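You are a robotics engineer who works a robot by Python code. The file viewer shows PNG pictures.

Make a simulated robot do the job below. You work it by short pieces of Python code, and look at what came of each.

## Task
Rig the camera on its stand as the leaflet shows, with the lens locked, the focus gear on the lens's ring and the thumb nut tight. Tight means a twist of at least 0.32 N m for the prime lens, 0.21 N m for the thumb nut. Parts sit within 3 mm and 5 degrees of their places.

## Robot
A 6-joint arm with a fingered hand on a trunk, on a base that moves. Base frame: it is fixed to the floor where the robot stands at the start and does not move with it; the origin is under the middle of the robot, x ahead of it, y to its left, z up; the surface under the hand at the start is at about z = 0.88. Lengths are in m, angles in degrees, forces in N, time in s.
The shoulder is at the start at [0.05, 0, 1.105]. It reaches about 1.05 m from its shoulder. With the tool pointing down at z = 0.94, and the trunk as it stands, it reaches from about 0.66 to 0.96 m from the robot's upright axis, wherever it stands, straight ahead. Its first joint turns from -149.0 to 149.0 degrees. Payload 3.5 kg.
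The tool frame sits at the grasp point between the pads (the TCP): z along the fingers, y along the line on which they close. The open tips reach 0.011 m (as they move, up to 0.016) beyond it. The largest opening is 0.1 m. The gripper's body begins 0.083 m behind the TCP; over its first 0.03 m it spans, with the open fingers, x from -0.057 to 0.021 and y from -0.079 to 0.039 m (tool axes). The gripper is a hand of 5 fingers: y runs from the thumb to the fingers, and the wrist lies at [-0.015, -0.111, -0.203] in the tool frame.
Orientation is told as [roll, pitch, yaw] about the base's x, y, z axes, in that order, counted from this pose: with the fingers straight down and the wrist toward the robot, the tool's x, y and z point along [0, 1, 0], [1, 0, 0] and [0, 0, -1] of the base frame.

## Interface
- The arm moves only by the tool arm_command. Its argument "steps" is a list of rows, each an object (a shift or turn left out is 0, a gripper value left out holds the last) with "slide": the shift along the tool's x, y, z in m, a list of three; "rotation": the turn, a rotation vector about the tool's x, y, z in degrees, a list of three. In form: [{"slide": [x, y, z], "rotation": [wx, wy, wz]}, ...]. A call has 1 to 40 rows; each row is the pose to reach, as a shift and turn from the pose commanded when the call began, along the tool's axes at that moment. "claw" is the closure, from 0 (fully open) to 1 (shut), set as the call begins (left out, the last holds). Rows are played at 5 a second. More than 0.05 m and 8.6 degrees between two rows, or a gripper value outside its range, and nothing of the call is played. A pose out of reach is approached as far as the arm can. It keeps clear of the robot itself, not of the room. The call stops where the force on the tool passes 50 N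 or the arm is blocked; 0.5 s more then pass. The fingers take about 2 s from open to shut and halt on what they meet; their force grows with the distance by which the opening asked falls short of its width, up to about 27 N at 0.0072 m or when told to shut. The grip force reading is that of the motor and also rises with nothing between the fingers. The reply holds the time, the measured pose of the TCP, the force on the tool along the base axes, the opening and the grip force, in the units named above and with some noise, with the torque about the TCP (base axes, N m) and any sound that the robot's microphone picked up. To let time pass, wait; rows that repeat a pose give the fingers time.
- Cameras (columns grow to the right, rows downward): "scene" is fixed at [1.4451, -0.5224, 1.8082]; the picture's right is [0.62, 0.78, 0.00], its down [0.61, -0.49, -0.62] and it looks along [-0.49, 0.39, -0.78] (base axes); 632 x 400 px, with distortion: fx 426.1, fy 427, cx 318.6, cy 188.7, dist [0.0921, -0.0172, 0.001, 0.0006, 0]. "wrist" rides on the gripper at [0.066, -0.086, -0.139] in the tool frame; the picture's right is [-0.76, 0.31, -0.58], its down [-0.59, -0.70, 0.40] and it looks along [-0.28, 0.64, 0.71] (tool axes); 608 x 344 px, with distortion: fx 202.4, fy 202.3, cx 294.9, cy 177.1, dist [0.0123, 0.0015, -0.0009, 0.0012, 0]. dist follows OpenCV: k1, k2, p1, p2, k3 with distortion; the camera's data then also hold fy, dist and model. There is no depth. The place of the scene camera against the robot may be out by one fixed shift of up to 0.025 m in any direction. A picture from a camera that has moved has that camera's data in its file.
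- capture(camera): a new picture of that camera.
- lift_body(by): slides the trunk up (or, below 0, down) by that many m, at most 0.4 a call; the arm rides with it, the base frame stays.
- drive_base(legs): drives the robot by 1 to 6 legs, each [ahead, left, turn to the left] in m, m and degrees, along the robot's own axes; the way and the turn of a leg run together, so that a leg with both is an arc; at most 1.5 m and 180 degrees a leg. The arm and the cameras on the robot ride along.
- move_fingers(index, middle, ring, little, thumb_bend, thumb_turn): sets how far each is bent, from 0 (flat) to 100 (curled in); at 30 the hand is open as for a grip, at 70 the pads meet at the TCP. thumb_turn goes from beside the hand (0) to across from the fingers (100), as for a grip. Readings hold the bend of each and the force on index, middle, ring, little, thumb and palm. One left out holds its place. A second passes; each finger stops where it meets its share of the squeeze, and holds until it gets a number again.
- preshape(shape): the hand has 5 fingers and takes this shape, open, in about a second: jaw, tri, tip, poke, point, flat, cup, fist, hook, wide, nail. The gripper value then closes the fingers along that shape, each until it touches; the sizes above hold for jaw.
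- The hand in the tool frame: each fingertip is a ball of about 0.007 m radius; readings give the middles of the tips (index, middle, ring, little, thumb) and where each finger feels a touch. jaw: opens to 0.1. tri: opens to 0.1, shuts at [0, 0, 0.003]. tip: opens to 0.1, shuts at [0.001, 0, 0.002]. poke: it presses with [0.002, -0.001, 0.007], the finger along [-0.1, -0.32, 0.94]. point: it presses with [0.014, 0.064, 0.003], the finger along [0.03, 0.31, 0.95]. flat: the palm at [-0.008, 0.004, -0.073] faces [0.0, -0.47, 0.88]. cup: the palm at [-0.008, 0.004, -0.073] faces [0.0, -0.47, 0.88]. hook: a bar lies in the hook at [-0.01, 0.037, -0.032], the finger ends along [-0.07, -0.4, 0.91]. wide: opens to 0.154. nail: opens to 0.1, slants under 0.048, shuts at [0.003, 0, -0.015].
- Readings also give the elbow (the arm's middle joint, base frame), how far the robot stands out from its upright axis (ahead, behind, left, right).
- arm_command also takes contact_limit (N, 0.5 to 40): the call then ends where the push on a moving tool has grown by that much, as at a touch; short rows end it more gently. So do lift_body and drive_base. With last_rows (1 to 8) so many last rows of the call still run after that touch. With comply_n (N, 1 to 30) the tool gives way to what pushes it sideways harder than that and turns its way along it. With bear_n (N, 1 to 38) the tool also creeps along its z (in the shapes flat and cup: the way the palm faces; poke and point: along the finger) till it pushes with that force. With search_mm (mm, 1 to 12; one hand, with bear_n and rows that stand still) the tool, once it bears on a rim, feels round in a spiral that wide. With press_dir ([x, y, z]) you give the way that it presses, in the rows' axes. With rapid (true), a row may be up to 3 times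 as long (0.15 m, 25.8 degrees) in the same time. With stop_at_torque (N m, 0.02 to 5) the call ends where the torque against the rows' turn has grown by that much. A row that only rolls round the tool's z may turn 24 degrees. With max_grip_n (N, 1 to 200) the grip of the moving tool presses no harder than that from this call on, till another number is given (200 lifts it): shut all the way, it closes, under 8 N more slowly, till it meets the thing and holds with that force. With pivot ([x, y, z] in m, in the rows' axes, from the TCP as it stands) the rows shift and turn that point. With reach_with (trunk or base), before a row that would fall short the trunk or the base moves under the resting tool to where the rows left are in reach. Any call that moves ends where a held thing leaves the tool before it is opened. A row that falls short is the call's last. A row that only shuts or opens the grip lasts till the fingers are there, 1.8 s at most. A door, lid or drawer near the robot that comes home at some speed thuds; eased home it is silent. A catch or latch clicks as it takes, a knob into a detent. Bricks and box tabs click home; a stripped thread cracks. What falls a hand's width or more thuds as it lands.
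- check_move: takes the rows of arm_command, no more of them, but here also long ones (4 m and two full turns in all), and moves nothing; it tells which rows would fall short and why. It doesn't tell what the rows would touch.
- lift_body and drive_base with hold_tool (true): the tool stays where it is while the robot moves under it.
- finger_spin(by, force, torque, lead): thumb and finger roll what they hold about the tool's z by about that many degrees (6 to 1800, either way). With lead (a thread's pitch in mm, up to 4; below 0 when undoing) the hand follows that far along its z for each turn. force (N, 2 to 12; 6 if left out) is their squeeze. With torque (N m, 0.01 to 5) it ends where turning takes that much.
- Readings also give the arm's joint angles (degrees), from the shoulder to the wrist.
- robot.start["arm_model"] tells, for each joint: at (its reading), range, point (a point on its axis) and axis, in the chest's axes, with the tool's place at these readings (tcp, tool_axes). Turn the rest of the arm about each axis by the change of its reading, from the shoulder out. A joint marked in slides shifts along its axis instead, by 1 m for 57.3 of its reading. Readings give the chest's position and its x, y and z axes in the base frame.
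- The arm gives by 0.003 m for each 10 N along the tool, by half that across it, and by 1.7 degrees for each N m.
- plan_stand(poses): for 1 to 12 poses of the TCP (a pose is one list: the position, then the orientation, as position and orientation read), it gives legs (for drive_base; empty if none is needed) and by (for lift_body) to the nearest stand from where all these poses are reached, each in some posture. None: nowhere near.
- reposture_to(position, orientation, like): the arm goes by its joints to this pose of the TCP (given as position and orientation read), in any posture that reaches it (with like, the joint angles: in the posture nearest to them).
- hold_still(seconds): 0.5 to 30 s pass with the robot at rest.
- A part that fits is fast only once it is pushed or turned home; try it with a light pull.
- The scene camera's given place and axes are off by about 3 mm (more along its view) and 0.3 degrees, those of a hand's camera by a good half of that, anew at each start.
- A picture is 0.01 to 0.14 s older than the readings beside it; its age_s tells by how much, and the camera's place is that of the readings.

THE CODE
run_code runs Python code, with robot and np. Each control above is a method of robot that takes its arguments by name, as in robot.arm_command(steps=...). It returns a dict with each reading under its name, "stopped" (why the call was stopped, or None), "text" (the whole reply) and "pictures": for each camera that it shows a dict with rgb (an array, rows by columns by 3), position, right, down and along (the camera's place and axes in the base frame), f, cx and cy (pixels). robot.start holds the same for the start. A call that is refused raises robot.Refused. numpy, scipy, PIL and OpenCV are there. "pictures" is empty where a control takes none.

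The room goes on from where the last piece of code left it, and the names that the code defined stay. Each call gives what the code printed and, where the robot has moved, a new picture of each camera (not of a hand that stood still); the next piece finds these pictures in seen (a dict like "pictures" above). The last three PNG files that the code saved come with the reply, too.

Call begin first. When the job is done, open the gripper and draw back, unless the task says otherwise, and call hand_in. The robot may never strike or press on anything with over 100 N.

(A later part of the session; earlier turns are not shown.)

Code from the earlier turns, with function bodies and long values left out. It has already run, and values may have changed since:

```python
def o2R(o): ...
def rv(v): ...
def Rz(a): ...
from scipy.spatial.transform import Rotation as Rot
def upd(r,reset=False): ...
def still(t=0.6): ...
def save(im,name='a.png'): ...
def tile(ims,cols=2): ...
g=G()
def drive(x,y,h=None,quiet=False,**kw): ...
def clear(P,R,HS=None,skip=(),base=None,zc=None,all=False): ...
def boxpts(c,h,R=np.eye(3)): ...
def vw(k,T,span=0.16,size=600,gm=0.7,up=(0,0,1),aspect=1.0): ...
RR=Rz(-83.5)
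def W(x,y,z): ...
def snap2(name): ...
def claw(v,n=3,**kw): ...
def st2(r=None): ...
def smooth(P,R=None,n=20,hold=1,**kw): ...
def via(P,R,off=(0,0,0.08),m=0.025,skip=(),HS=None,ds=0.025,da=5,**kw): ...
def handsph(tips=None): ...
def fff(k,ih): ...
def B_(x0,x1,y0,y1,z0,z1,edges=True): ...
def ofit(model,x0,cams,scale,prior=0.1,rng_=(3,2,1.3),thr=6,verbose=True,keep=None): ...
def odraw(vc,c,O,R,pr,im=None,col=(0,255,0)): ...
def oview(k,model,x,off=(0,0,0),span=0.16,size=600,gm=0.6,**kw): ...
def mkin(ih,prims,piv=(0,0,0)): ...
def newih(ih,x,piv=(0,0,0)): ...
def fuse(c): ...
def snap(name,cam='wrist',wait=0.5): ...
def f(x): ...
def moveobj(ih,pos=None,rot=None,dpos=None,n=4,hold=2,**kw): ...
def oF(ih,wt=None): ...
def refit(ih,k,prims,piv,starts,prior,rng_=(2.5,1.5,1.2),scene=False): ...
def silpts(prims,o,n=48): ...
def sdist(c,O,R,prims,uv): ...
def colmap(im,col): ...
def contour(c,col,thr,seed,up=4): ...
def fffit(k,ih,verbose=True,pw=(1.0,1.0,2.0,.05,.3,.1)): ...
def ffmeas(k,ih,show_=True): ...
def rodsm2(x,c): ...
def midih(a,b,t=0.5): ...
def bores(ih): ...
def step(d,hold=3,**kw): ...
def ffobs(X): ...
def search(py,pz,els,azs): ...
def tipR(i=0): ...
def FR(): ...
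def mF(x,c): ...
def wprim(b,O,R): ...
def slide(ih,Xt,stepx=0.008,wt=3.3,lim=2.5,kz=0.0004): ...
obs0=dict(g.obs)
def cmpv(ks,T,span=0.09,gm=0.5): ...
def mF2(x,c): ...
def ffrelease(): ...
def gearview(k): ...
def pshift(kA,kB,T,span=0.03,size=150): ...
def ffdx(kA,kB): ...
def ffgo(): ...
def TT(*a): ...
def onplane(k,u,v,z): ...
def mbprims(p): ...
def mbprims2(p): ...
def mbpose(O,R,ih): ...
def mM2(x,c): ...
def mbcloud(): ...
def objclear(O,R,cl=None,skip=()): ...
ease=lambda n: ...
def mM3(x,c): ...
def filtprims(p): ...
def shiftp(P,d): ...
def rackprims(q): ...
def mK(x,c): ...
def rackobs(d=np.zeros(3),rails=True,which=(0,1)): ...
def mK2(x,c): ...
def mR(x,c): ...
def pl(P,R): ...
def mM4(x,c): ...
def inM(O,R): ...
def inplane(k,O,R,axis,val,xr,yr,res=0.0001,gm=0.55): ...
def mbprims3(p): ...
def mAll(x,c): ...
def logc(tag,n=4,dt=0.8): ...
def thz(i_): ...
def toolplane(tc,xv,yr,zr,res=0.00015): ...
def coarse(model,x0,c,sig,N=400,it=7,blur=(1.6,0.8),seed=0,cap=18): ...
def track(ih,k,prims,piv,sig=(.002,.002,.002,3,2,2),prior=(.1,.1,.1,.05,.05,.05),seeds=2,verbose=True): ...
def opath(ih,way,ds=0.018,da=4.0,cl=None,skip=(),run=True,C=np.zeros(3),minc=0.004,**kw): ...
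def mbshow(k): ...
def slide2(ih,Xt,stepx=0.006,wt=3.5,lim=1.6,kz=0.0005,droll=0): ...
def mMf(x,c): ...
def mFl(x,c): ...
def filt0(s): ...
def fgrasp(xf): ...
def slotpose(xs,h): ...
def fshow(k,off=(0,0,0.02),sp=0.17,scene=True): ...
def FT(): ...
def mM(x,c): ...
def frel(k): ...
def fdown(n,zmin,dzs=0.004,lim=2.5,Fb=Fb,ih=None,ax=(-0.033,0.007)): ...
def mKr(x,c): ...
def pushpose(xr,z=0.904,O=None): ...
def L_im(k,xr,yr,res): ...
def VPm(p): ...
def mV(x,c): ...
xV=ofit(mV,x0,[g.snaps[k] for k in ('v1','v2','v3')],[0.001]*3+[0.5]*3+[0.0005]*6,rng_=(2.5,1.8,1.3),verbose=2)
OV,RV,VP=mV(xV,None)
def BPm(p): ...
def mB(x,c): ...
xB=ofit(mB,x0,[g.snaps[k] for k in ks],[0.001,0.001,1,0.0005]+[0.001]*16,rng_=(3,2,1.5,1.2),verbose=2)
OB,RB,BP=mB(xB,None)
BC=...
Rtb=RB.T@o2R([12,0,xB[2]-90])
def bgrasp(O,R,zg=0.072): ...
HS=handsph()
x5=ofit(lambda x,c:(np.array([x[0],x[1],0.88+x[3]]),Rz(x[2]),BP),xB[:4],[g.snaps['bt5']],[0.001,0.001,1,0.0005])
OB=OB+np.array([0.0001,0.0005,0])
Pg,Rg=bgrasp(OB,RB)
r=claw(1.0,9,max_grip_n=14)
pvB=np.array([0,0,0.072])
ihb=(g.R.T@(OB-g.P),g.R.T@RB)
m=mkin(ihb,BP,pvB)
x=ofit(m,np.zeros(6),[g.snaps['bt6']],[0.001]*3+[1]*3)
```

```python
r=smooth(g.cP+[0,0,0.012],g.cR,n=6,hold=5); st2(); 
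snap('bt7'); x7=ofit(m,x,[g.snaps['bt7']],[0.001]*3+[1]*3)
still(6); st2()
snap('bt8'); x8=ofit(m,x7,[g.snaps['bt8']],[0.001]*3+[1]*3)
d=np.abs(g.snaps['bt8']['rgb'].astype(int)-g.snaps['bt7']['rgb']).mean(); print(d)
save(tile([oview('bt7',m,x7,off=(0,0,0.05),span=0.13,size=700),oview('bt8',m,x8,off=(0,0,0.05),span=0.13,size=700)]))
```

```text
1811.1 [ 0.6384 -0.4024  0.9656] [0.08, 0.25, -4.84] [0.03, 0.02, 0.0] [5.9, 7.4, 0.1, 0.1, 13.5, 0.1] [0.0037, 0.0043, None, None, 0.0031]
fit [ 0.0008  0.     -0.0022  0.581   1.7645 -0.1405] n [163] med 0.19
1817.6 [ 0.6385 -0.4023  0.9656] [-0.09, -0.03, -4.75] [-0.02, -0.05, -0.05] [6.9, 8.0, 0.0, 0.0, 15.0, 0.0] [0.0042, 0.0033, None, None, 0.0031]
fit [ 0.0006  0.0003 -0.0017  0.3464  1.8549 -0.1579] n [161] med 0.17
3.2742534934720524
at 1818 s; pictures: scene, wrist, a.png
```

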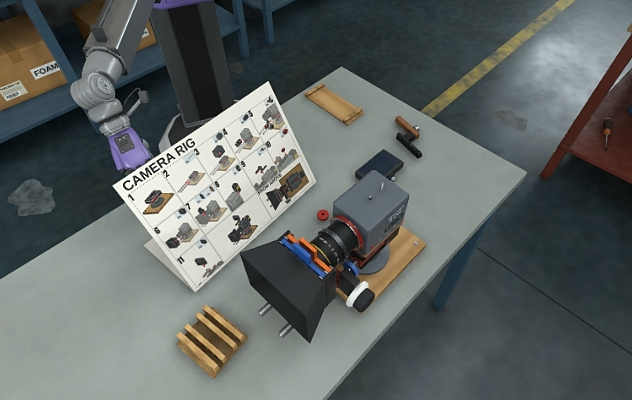

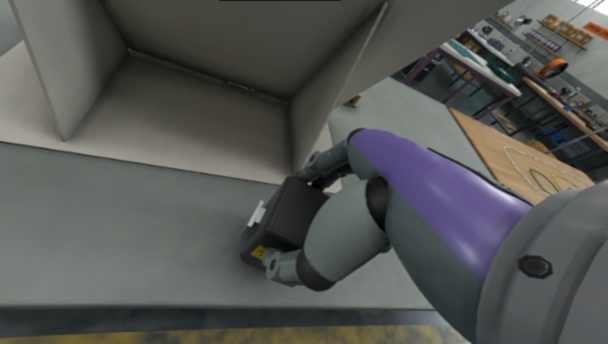

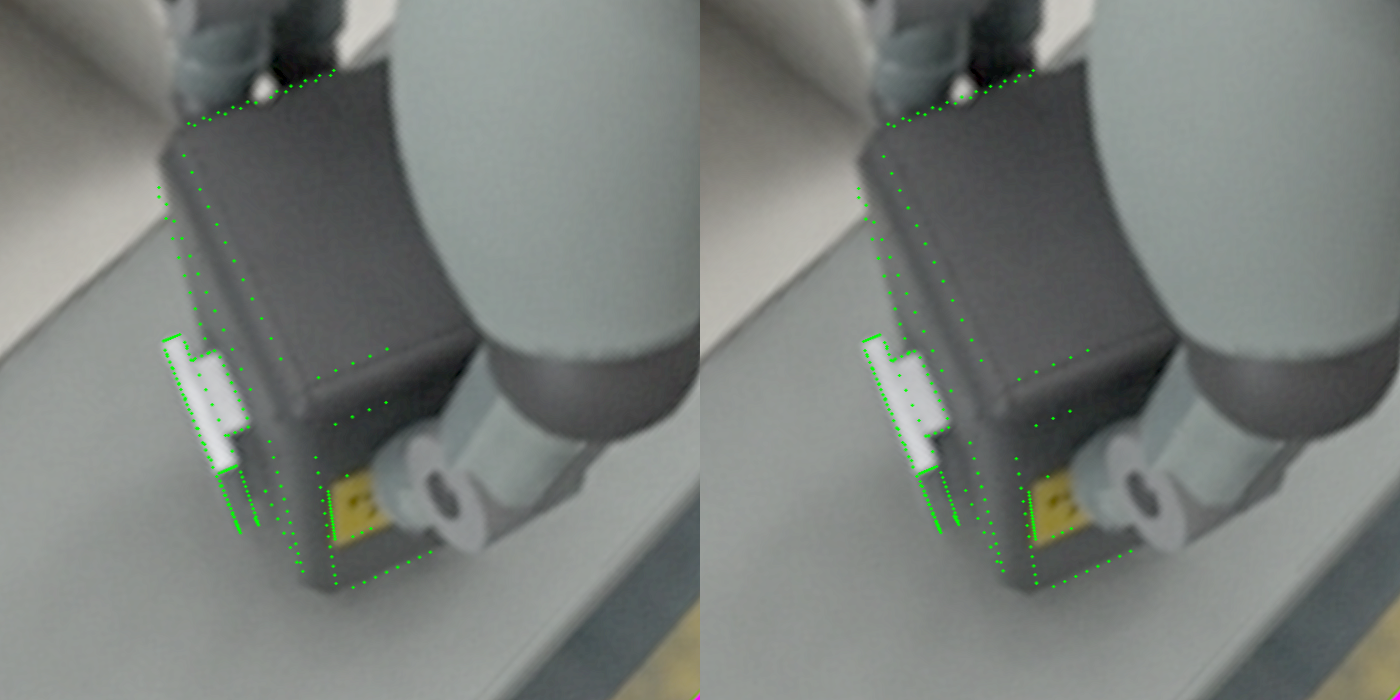

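```python
ihb=newih(ihb,x8*0.7,pvB)
g.obs.pop('bat'); obs0.pop('bat',None)
O1=g.cP+g.cR@ihb[0]; R1=g.cR@ihb[1]
b=g.r['robot x, y, heading']
Oa=O1+[-0.025,0,0.10]; Ob_=O1+[-0.04,0,0.28]
Oc=np.array([b[0],b[1],0])+Rz(b[2])@[0.66,0,1.18]; Rc_=Rz(b[2]+90)
r=opath(ihb,[(Oa,R1),(Ob_,R1),(Oc,Rc_)],cl=BC,C=pvB,ds=0.02)
st2(); print(g.r['joint angles'],g.r['stands out'])
def bchk(k):
    snap(k,wait=0.5); m=mkin(ihb,BP,pvB); x=ofit(m,np.zeros(6),[g.snaps[k]],[0.001]*3+[1]*3); st2(); return m,x
m,x=bchk('bt9')
```

```text
rows 49 hand (0.021, 'leafb') thing (0.012, 'table') every row is in reach
1829.5 [ 0.4903 -0.1034  1.2561] [0.2, 0.3, -5.2] [-0.02, -0.01, -0.02] [7.1, 8.2, 0.0, 0.1, 15.4, 0.0] [0.0041, 0.0038, None, None, 0.0034]
[6.6, 116.7, 0.0, 4.6, 14.9, -80.6, 0.2] [0.722, 0.339, 0.318, 0.32]
fit [ 0.0001  0.0006 -0.0001  0.7621 -1.3013 -1.3034] n [163] med 0.26
1830.0 [ 0.4913 -0.1042  1.256 ] [0.14, 0.0, -4.61] [0.0, 0.03, -0.02] [7.1, 8.2, 0.1, 0.0, 15.4, 0.0] [0.0043, 0.0037, None, None, 0.0036]
at 1830 s; pictures: scene, wrist
```

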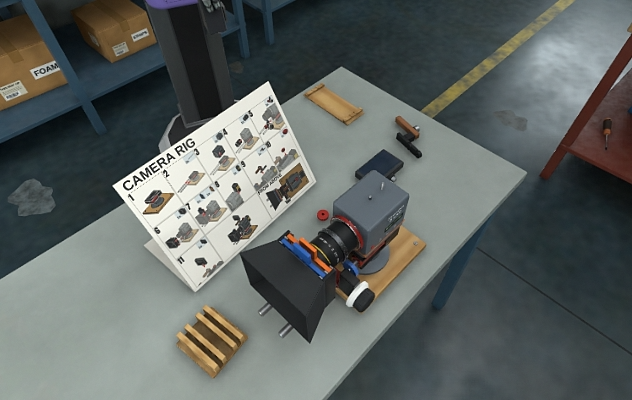

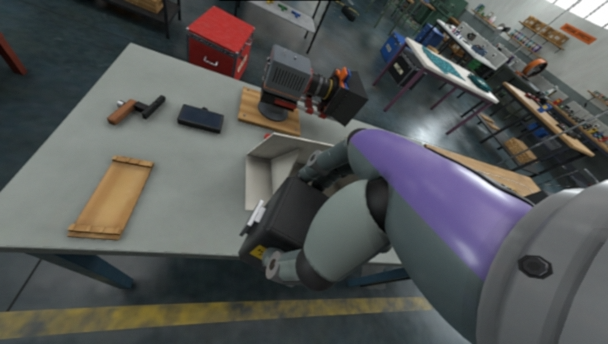

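```python
for i,p in enumerate([(-0.05,0.6,-20),(0.3,0.9,-60),(0.75,0.96,-83.5),(1.45,0.92,-110),(1.75,0.65,-150),(1.87,0.07,-173.5)]):
    r=drive(*p,quiet=True)
    if r['stopped']: break
    m,x=bchk('bt10')
    if abs(x[2])>0.003: print('slip?'); break
print(g.r['robot x, y, heading'])
save(oview('bt10',m,x,off=(0,0,0.05),span=0.13,size=700))
```

```text
fit [ 0.0003 -0.0013 -0.0019  0.006   1.2965  0.9626] n [140] med 0.22
1834.1 [0.5781 0.376  1.256 ] [0.08, -0.34, -4.67] [-0.03, 0.0, -0.01] [7.0, 8.4, 0.0, 0.0, 15.5, 0.1] [0.0042, 0.0042, None, None, 0.003]
fit [ 0.0005  0.0012  0.0008 -1.3293 -0.1775 -0.7842] n [172] med 0.3
1839.0 [0.6496 0.3396 1.2553] [-0.14, 0.19, -4.63] [0.03, 0.03, 0.0] [6.9, 7.6, 0.0, 0.0, 14.5, 0.1] [0.0043, 0.0039, None, None, 0.003]
fit [ 0.0011  0.0012  0.0023 -1.1172  1.0168 -0.146 ] n [160] med 0.25
1843.5 [0.8188 0.2995 1.2556] [0.39, 0.47, -4.94] [0.0, -0.02, 0.0] [6.9, 7.6, 0.0, 0.0, 14.6, 0.1] [0.0045, 0.0036, None, None, 0.0032]
fit [ 0.0014 -0.0006 -0.001  -0.371   1.2566  0.5446] n [150] med 0.18
1849.3 [1.226  0.2922 1.256 ] [0.06, -0.14, -4.9] [0.0, -0.01, -0.02] [7.1, 7.4, 0.0, 0.1, 14.8, 0.0] [0.0039, 0.0038, None, None, 0.0036]
fit [ 0.001   0.0014  0.0013 -1.7049 -0.9105 -0.8032] n [162] med 0.25
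1854.0 [1.1889 0.3124 1.2556] [0.06, 0.05, -4.85] [-0.01, -0.01, 0.01] [7.0, 7.5, 0.0, 0.0, 14.5, 0.0] [0.0044, 0.0039, None, None, 0.0029]
fit [ 0.0014 -0.0005 -0.0008 -0.4685  0.4262  0.1396] n [140] med 0.29
1859.1 [ 1.2213 -0.0019  1.2556] [0.0, 0.07, -4.88] [0.04, 0.02, -0.02] [7.0, 7.5, 0.0, 0.1, 14.5, 0.1] [0.0044, 0.0036, None, None, 0.0031]
[1.8766, 0.0753, -173.9]
at 1859 s; pictures: scene, wrist, a.png
```

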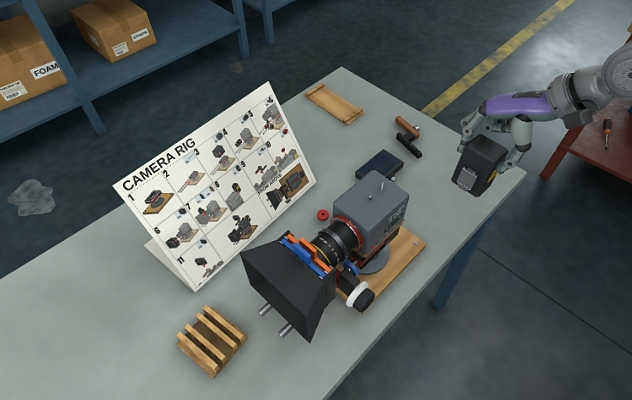

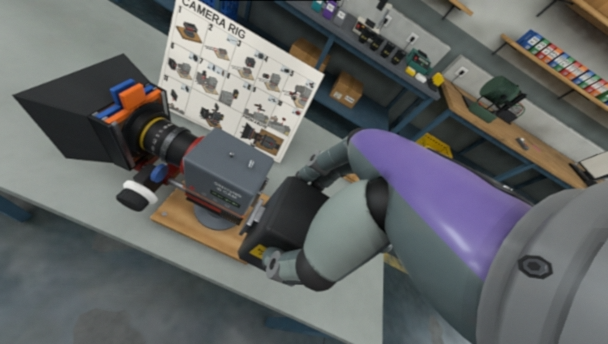

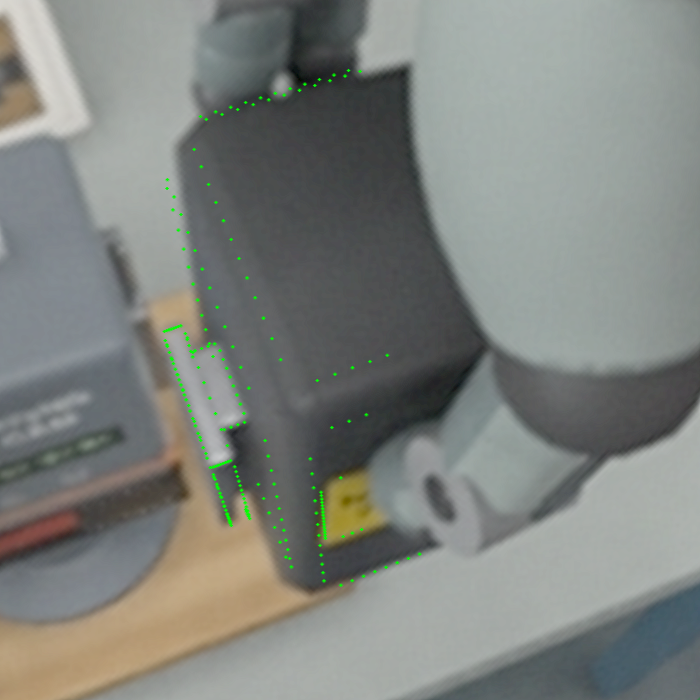

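```python
snap('bt10s','scene',0)
x=ofit(m,np.zeros(6),[g.snaps['bt10'],g.snaps['bt10s']],[0.001]*3+[1]*3)
def batpose(gap,h,y=0): return OV+RV@[-0.0313-gap,y,h-0.0109],RV
ihb=newih(ihb,np.array([0.001,0,0,-0.4,0.3,0]),pvB)
O1,R1=batpose(0.03,0.09); O2,R2=batpose(0.015,0.012)
r=opath(ihb,[(O1,R1),(O2,R2)],cl=BC,C=pvB,ds=0.015,da=3)
snap2('bt11'); st2()
def bshow(k,off=(0.03,0,0.02),sp=0.12,x=np.zeros(6),scene=True):
    m=mkin(ihb,BP,pvB); ims=[]
    for kk in ((k,k+'s') if scene else (k,)):
        c=g.snaps[kk]; O,R,pr=m(x,c); v=vw(kk,O+R@np.array(off),sp,700,0.55); im=v['rgb']
        try: im=odraw(v,c,O,R,pr)
        except TypeError: pass
        try: im=odraw(v,c,OV,RV,VP,im,(255,0,0))
        except TypeError: pass
        ims+=[v['rgb'],im]
    save(tile(ims))
bshow('bt11')
```

```text
fit [ 0.0008  0.0021  0.0025 -2.111  -1.9481 -0.8771] n [146, 235] med 0.29
rows 24 hand (0.044, 'cam') thing (0.006, 'cam') every row is in reach
1865.3 [ 1.0853 -0.008   1.1521] [-0.24, 0.16, -4.74] [-0.01, -0.02, 0.03] [7.0, 7.7, 0.0, 0.1, 14.7, 0.0] [0.0046, 0.005, None, None, 0.0028]
at 1865 s; pictures: scene, wrist, a.png
```

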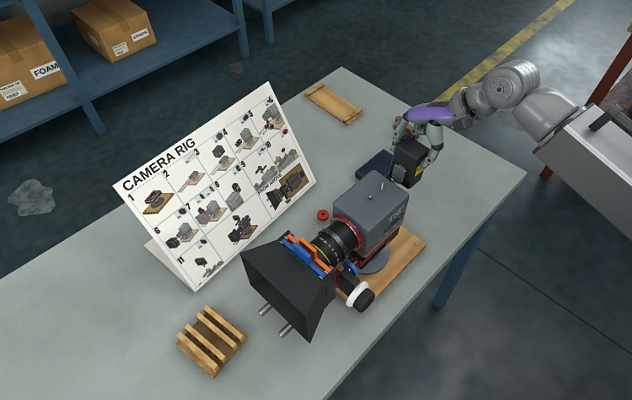

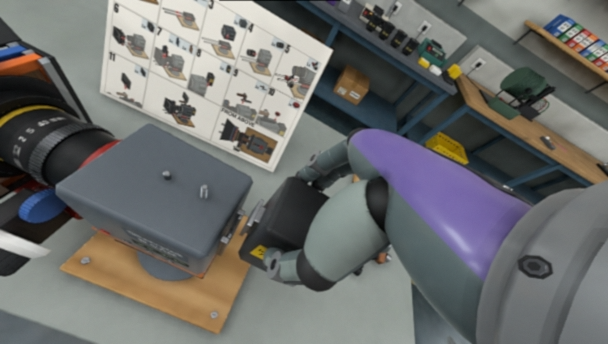

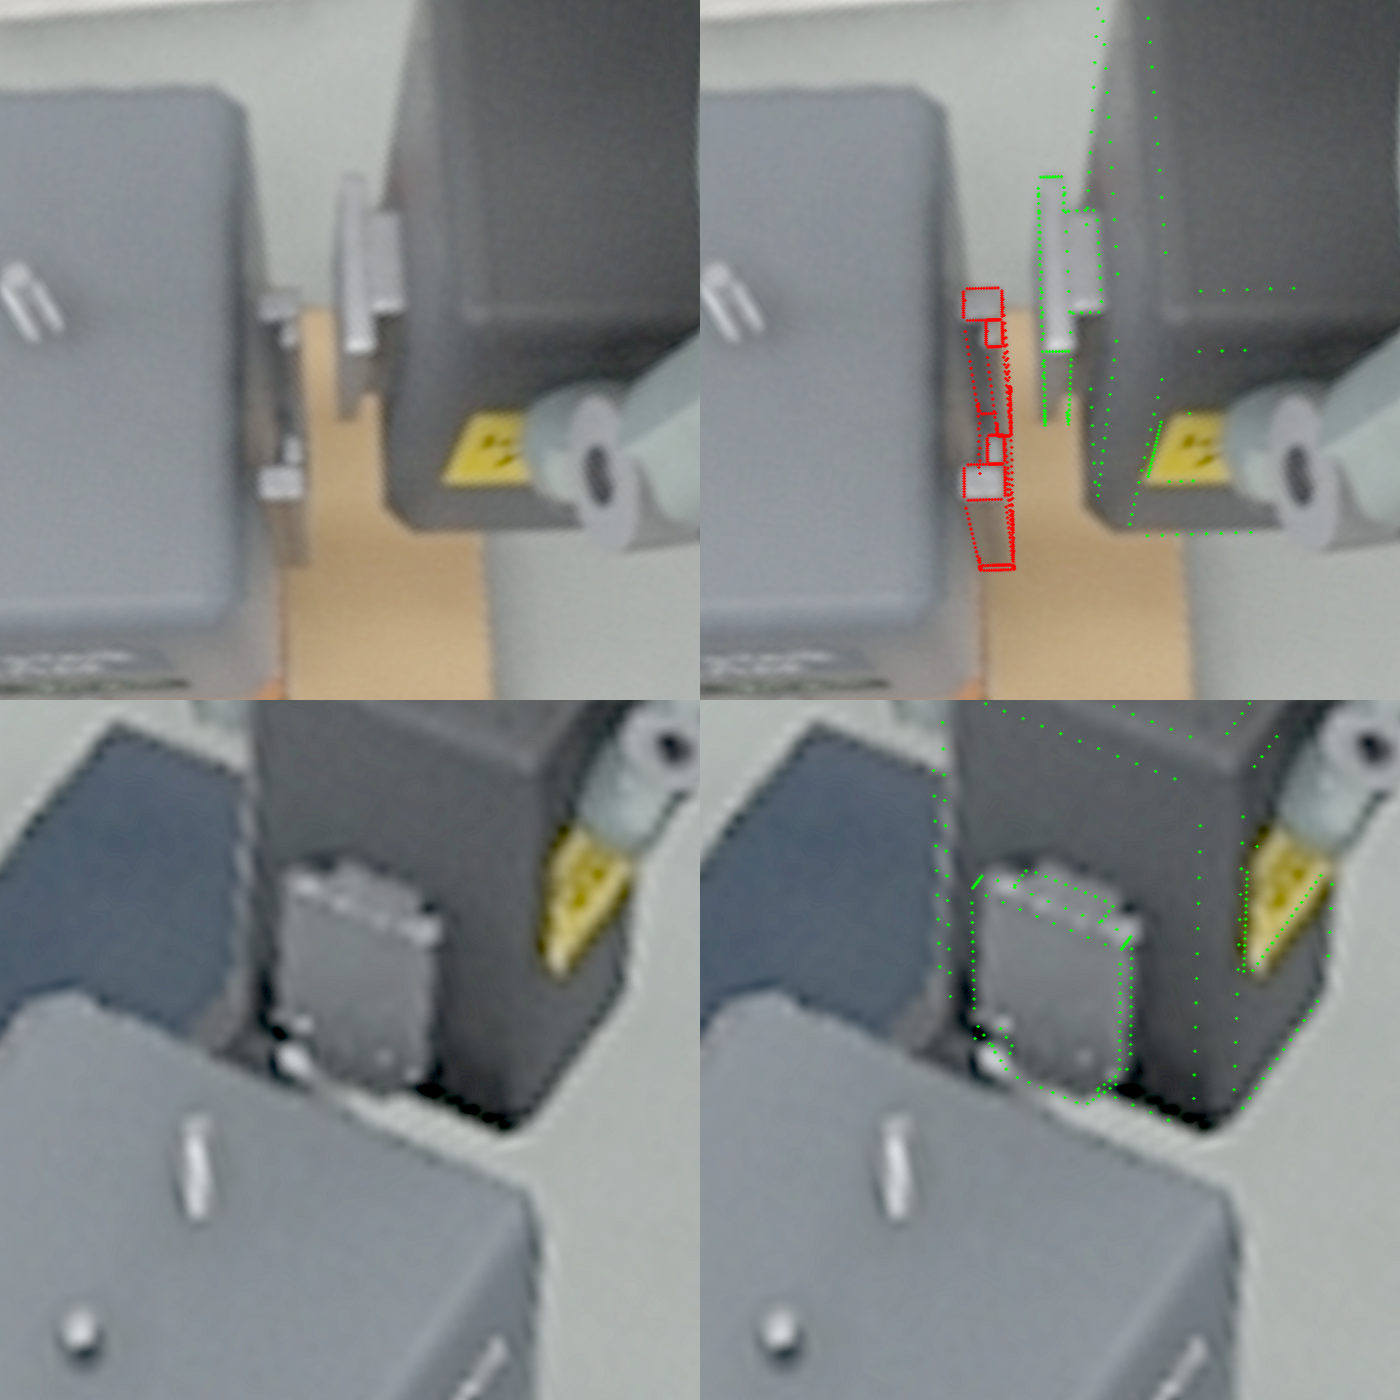

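```python
m=mkin(ihb,BP,pvB)
cs=[g.snaps['bt11'],g.snaps['bt11s']]
for x0 in (np.zeros(6),np.array([0,0.002,0.002,-1.5,-2,-0.8]),np.array([0,0.001,0.001,0,-2,0])):
    x=ofit(m,x0,cs,[0.001]*3+[1]*3,rng_=(2.5,2,1.5,1.2),verbose=2)
xv=ofit(lambda x,c:(W(*x[:3]),RR@rv(x[3:6]),VP),xV[:6],[g.snaps['bt11']],[0.001,0.001,0.0002]+[0.2]*3)
print(g.r['touch'],[ (ihb[1].T@(np.array(t)-ihb[0])).round(4) for t in g.r['touch'] if t])
bshow('bt11',x=x)
```

```text
fit [-0.0007  0.0022  0.0024 -1.4004 -2.421  -0.5832] n [162, 223] med 0.24
  sd [0.0001 0.0003 0.0003 0.3651 0.2191 0.2195]
fit [-0.0007  0.0022  0.0024 -1.4075 -2.4352 -0.6012] n [160, 217] med 0.23
  sd [0.0001 0.0003 0.0003 0.3651 0.2212 0.2199]
fit [-0.0007  0.0023  0.0024 -1.4536 -2.4219 -0.6253] n [159, 213] med 0.23
  sd [0.0001 0.0003 0.0003 0.3614 0.2221 0.2201]
fit [-0.0654  0.0017  1.0798 -0.2706 -0.7161 -0.6225] n [484] med 0.21
[[0.0089, 0.028, 0.0046], [-0.009, 0.0277, 0.005], None, None, [0.0001, -0.03, 0.0028]] [array([ 0.0105, -0.0283,  0.0735]), array([-0.0068, -0.028 ,  0.0688]), array([0.0015, 0.0297, 0.0736])]
at 1865 s; pictures: a.png
```

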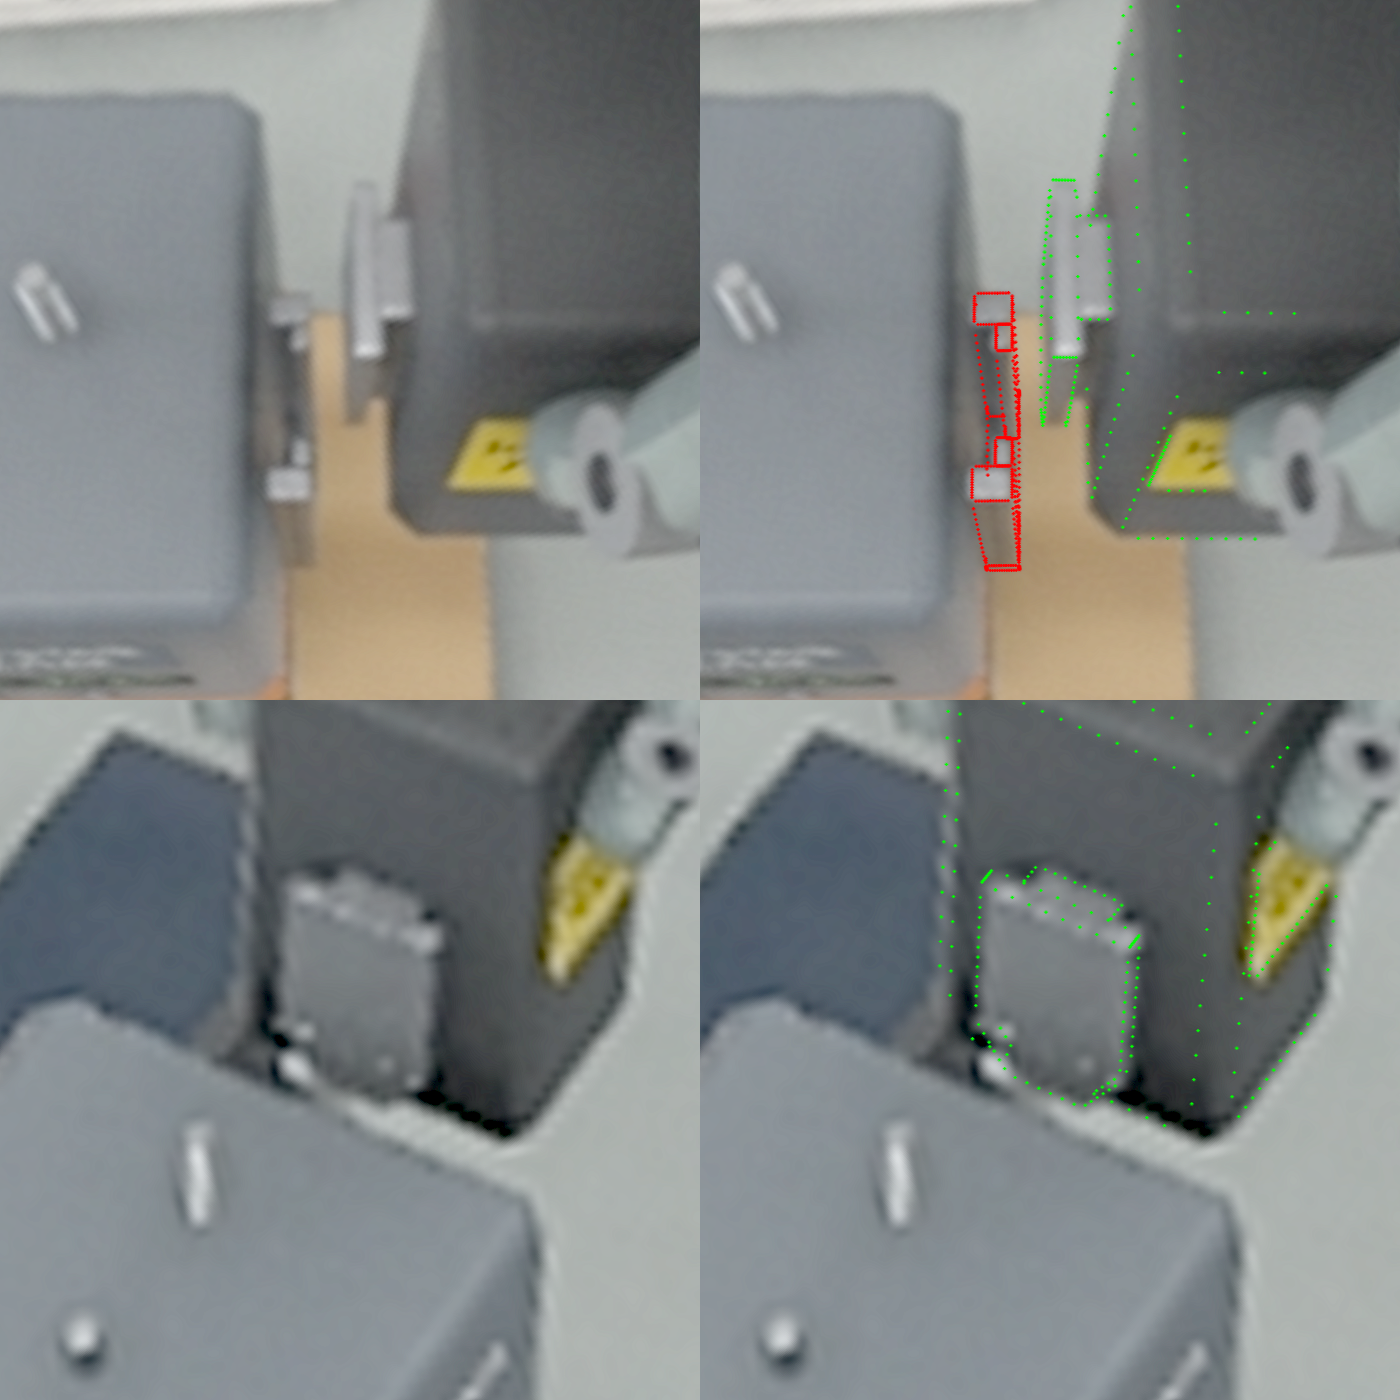

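```python
ihb=newih(ihb,np.array([0,0.001,0.001,-0.6,-1.8,-0.4]),pvB)
O2,R2=batpose(0.005,0.006)
P,R=mbpose(O2,R2,ihb)
r=smooth(P,R,n=8,hold=4,contact_limit=2); Fb=FR(); print(r['stopped'],Fb)
def brel():
    O=g.P+g.R@ihb[0]; R=g.R@ihb[1]; return (RV.T@(O+R@[0.0313,0,0.0109]-OV)*1000).round(1),Rot.from_matrix(RV.T@R).as_rotvec(degrees=True).round(1)
Fb=np.array([0,0,-4.8])
for i in range(10):
    F=step([0.001,0,0],hold=3); print(i,brel(),np.round(F-Fb,2))
    if F[0]<-0.8: break
snap2('bt12'); bshow('bt12',sp=0.09,scene=False)
```

```text
None [-0.2053  0.0536 -4.68  ]
0 (array([-2.8, -0.5,  6.2]), array([ 0.1, -0.1,  0.2])) [ 0.09 -0.04  0.55]
1 (array([-1.7, -0. ,  6.7]), array([ 0.1, -0.1,  0.2])) [ 0.17 -0.06  0.31]
2 (array([-0.6,  0.7,  5.9]), array([ 0.1, -0.1,  0.2])) [ 0.   -0.08 -0.1 ]
3 (array([1.2, 0.3, 7.2]), array([ 0.1, -0.1,  0.2])) [-0.16 -0.41 -0.03]
4 (array([1.2, 0.3, 7.2]), array([ 0.1, -0.1,  0.2])) [-0.3  -0.58  0.05]
5 (array([1.2, 1. , 5.9]), array([0.1, 0. , 0.2])) [-0.08 -0.07  0.02]
6 (array([ 0.9, -0.8,  4.9]), array([0.1, 0. , 0.2])) [-0.5   0.27  0.27]
7 (array([2.9, 0.1, 6.8]), array([0.1, 0. , 0.2])) [-0.97 -0.23 -0.25]
at 1876 s; pictures: scene, wrist, a.png
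```

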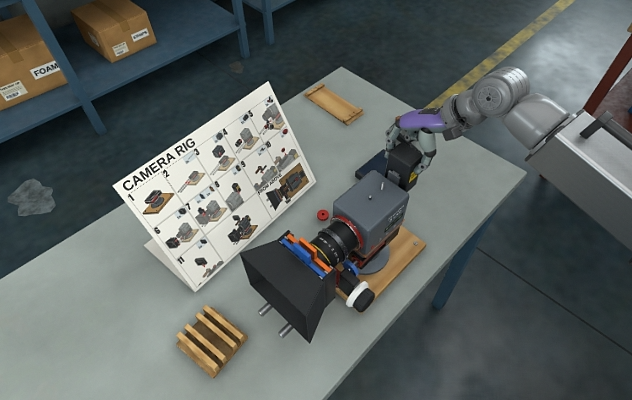

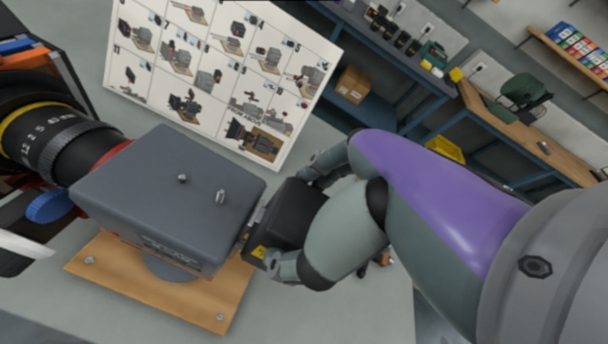

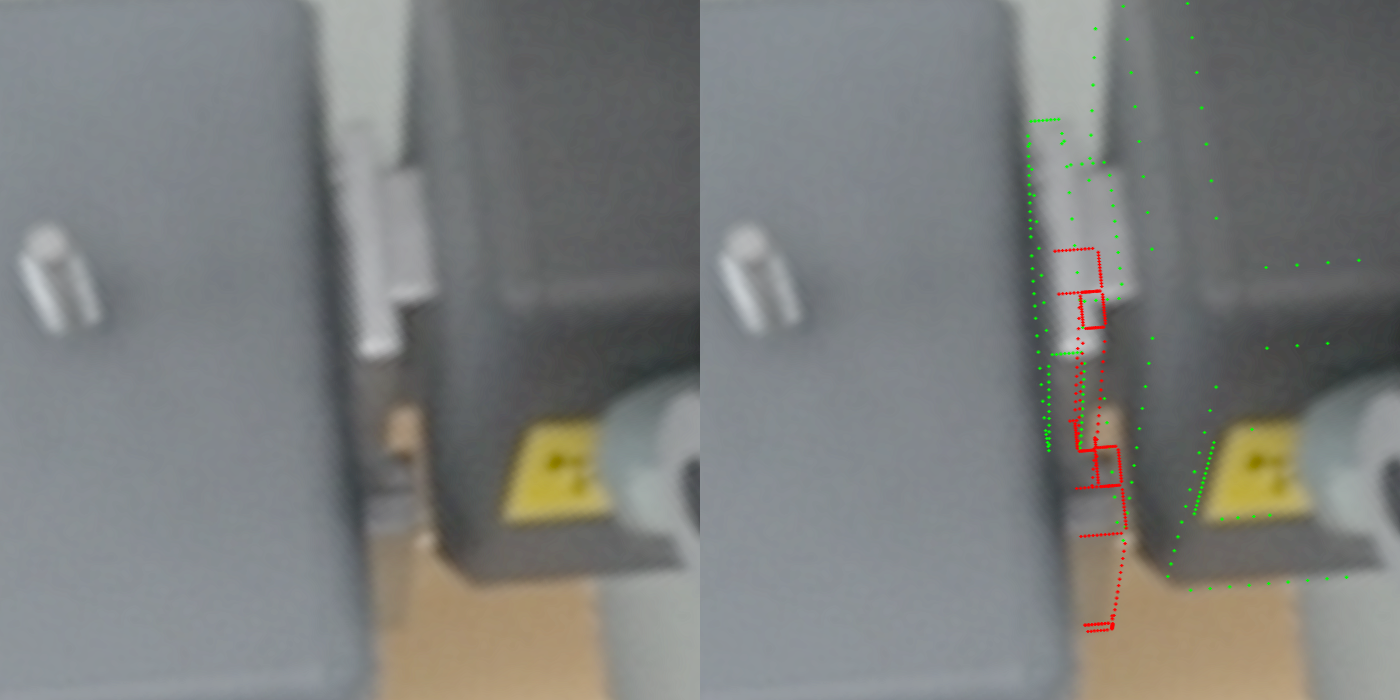

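```python
for i in range(16):
    F=step([0,0,-0.0015],hold=3); print(i,brel(),np.round(F-Fb,2),np.round(RR.T@np.array(g.r['torque']),2))
    if (F-Fb)[2]>2.0: break
snap2('bt13'); bshow('bt13',sp=0.09,off=(0.03,0,0.03),scene=False)
```

```text
0 (array([1.9, 0.2, 6.9]), array([0.1, 0. , 0.2])) [-1.88  0.53  0.47] [0.02 0.04 0.01]
1 (array([ 2.1, -0.7,  2.3]), array([0.1, 0. , 0.2])) [-1.17  0.33  0.43] [-0.02  0.03 -0.04]
2 (array([3.3, 0.2, 2.5]), array([0.1, 0. , 0.2])) [-1.7   0.36  0.69] [ 0.    0.03 -0.03]
3 (array([2.9, 1. , 0.5]), array([0.1, 0. , 0.2])) [-1.68  0.37  0.93] [-0.03  0.06 -0.03]
4 (array([ 3.4,  1.2, -2.2]), array([0.1, 0. , 0.2])) [-2.41  0.33  1.27] [-0.03  0.03 -0.06]
5 (array([ 3.5,  1.3, -1.8]), array([0.1, 0. , 0.2])) [-2.65 -0.11  1.  ] [-0.02  0.03 -0.04]
6 (array([ 3.9,  1.2, -3.5]), array([0.1, 0. , 0.2])) [-2.32 -0.1   0.98] [-0.02  0.04 -0.07]
7 (array([ 2.3,  2.4, -5.4]), array([0.1, 0. , 0.2])) [-2.72  0.27  0.97] [-0.05  0.04 -0.02]
8 (array([ 3. ,  1.4, -7.6]), array([0.1, 0. , 0.2])) [-2.32  0.17  2.1 ] [ 0.    0.04 -0.04]
at 1884 s; pictures: scene, wrist, a.png
```

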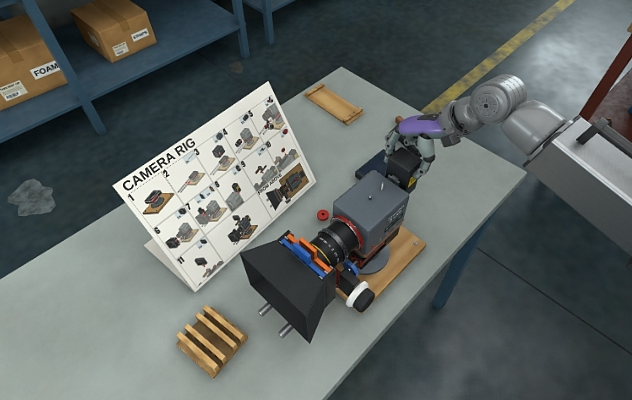

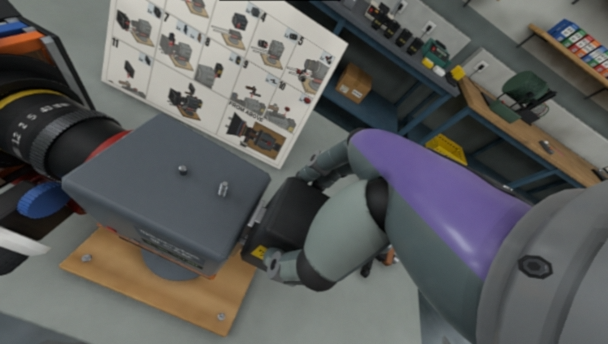

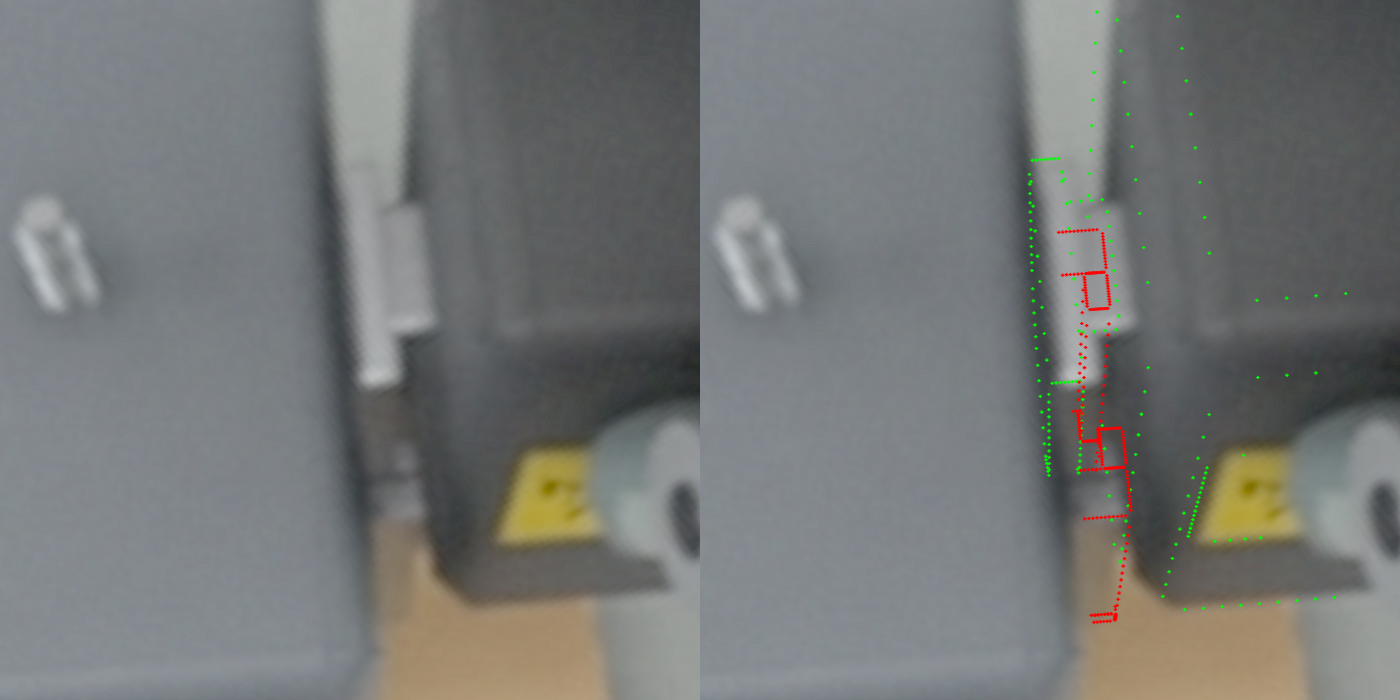

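```python
F=step([-0.0012,-0.0012,0.0005],hold=3); print(brel(),np.round(F-Fb,2))
for i in range(10):
    F=step([0,0,-0.001],hold=3); print(i,brel(),np.round(F-Fb,2),np.round(RR.T@np.array(g.r['torque']),2))
    if (F-Fb)[2]>2.5: break
snap2('bt14'); bshow('bt14',sp=0.09,off=(0.03,0,0.03),scene=False)
```

```text
(array([ 2.8, -0. , -6.5]), array([0.1, 0. , 0.2])) [-0.4  -0.04  0.37]
0 (array([ 3.2,  0.1, -6.9]), array([0.1, 0. , 0.2])) [-0.96 -0.39  0.57] [-0.01  0.04 -0.01]
1 (array([ 3.7, -0.8, -8.7]), array([0.1, 0. , 0.2])) [-0.6  -0.13  0.16] [-0.   -0.02 -0.01]
2 (array([ 3.7, -0.8, -8.7]), array([0.1, 0. , 0.2])) [-0.46  0.   -0.15] [ 0.02 -0.   -0.01]
3 (array([  2.4,   0.2, -10.6]), array([0.1, 0. , 0.2])) [-0.77  0.16  0.48] [0.   0.04 0.01]
4 (array([  2.7,   0.5, -12.1]), array([0.1, 0. , 0.2])) [-0.52  0.07  0.83] [ 0.01 -0.01 -0.02]
5 (array([  4. ,  -0.6, -13.2]), array([0.1, 0. , 0.2])) [-1.11  0.46  0.54] [-0.01  0.02 -0.02]
6 (array([  2.7,  -0.3, -13.5]), array([0.1, 0. , 0.2])) [-2.02 -0.21  0.61] [-0.03  0.02  0.  ]
7 (array([  2.9,  -0.2, -14.4]), array([0.1, 0. , 0.2])) [-2.48 -0.3   1.18] [-0.03 -0.01 -0.02]
8 (array([  3.2,  -0.7, -14.7]), array([0.1, 0. , 0.2])) [-3.52  0.46  1.49] [0.   0.03 0.  ]
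9 (array([  3.1,  -0.7, -14.9]), array([0.1, 0. , 0.2])) [-3.04  0.42  1.56] [-0.06  0.02 -0.02]
at 1895 s; pictures: scene, wrist, a.png
```

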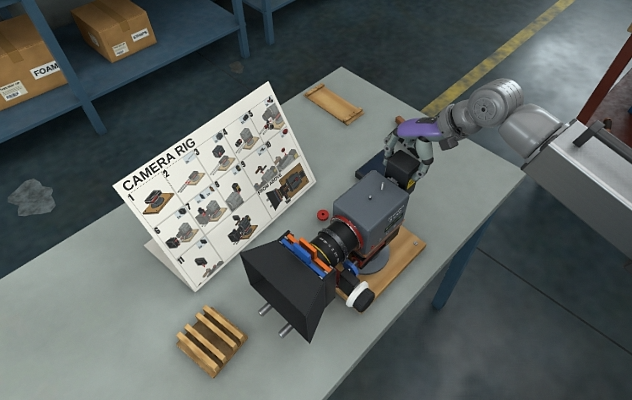

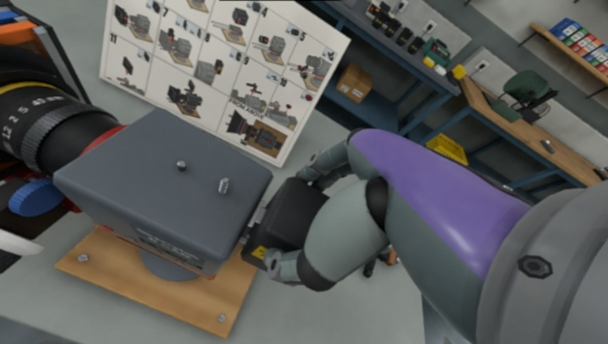

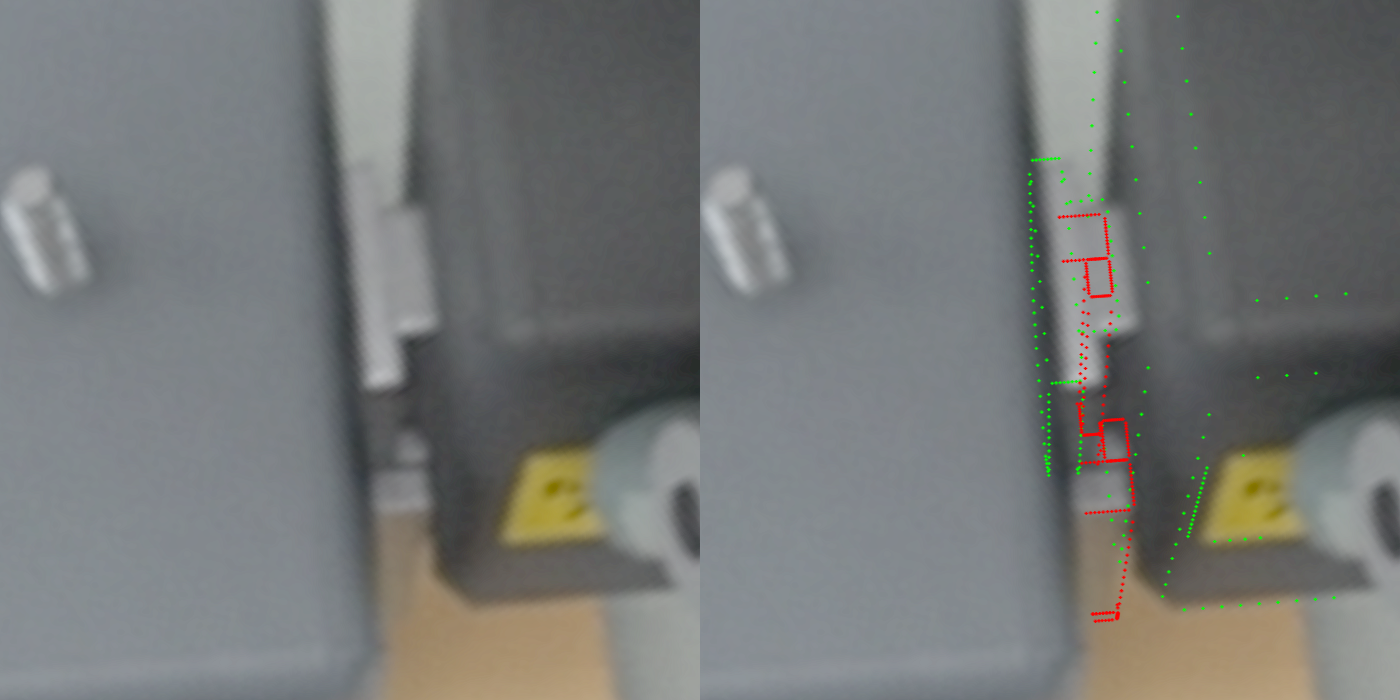

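```python
def bdown(n,hmin,dzs=0.002,lim=5,zl=2.0):
    F=FR()
    for i in range(n):
        d=F-Fb; lat=np.clip(np.where(abs(d[:2])>0.5,d[:2]*0.0003,0),-0.0008,0.0008)
        dn=dzs if (d[2]<zl or abs(d[:2]).max()<1.0) else 0
        F=step([lat[0],lat[1],-dn],hold=3)
        p=brel()[0]; print(i,p,np.round(F-Fb,2),np.round(RR.T@np.array(g.r['torque']),2),g.r.get('sound',''))
        if abs(F-Fb).max()>lim or p[2]<hmin: break
bdown(22,-46)
snap2('bt15'); bshow('bt15',sp=0.09,off=(0.03,0,0.05),scene=False)
```

```text
0 [  3.1  -1.2 -17.3] [-1.56 -0.05  0.38] [-0.01  0.05  0.02] 
1 [  2.1  -0.7 -20.9] [-1.71  0.19  0.79] [-0.05  0.01  0.02] 
2 [  0.9  -1.1 -23.4] [-0.14 -0.2   0.15] [ 0.02 -0.02  0.02] 
3 [  1.9  -1.1 -24.9] [ 0.27  0.23 -0.01] [-0.01  0.   -0.02] 
4 [  0.8   0.3 -26.3] [ 0.23 -0.04  0.26] [ 0.02 -0.01 -0.01] 
5 [  1.5  -1.  -26.4] [ 0.15 -0.1  -0.1 ] [ 0.01 -0.    0.03] 
6 [  0.6   0.3 -30.1] [ 0.04 -0.11 -0.1 ] [ 0.04 -0.03  0.05] 
7 [  1.2   0.  -31.7] [ 1.1  -0.31  0.47] [-0.01 -0.03 -0.01] 
8 [  1.1   0.  -32.8] [-0.03 -0.31  0.14] [-0.01 -0.03  0.  ] 
9 [  1.   -0.7 -37. ] [-0.32 -0.05  0.37] [ 0.    0.   -0.02] 
10 [  1.6  -0.8 -38.6] [-0.4  -0.42  0.3 ] [0.02 0.02 0.02] 
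11 [  0.9   0.1 -41.4] [-0.59 -1.51  1.17] [-0.02  0.   -0.06] 
12 [  1.4   1.5 -43. ] [-0.6  -2.1   0.87] [-0.04  0.01 -0.06] 
13 [ -0.6  -0.5 -43.9] [-0.01 -0.1  -0.22] [-0.03  0.02 -0.03] 
14 [  1.4  -0.5 -47.9] [ 0.7  -0.68  0.07] [0. 0. 0.]
at 1909 s; pictures: scene, wrist, a.png
```

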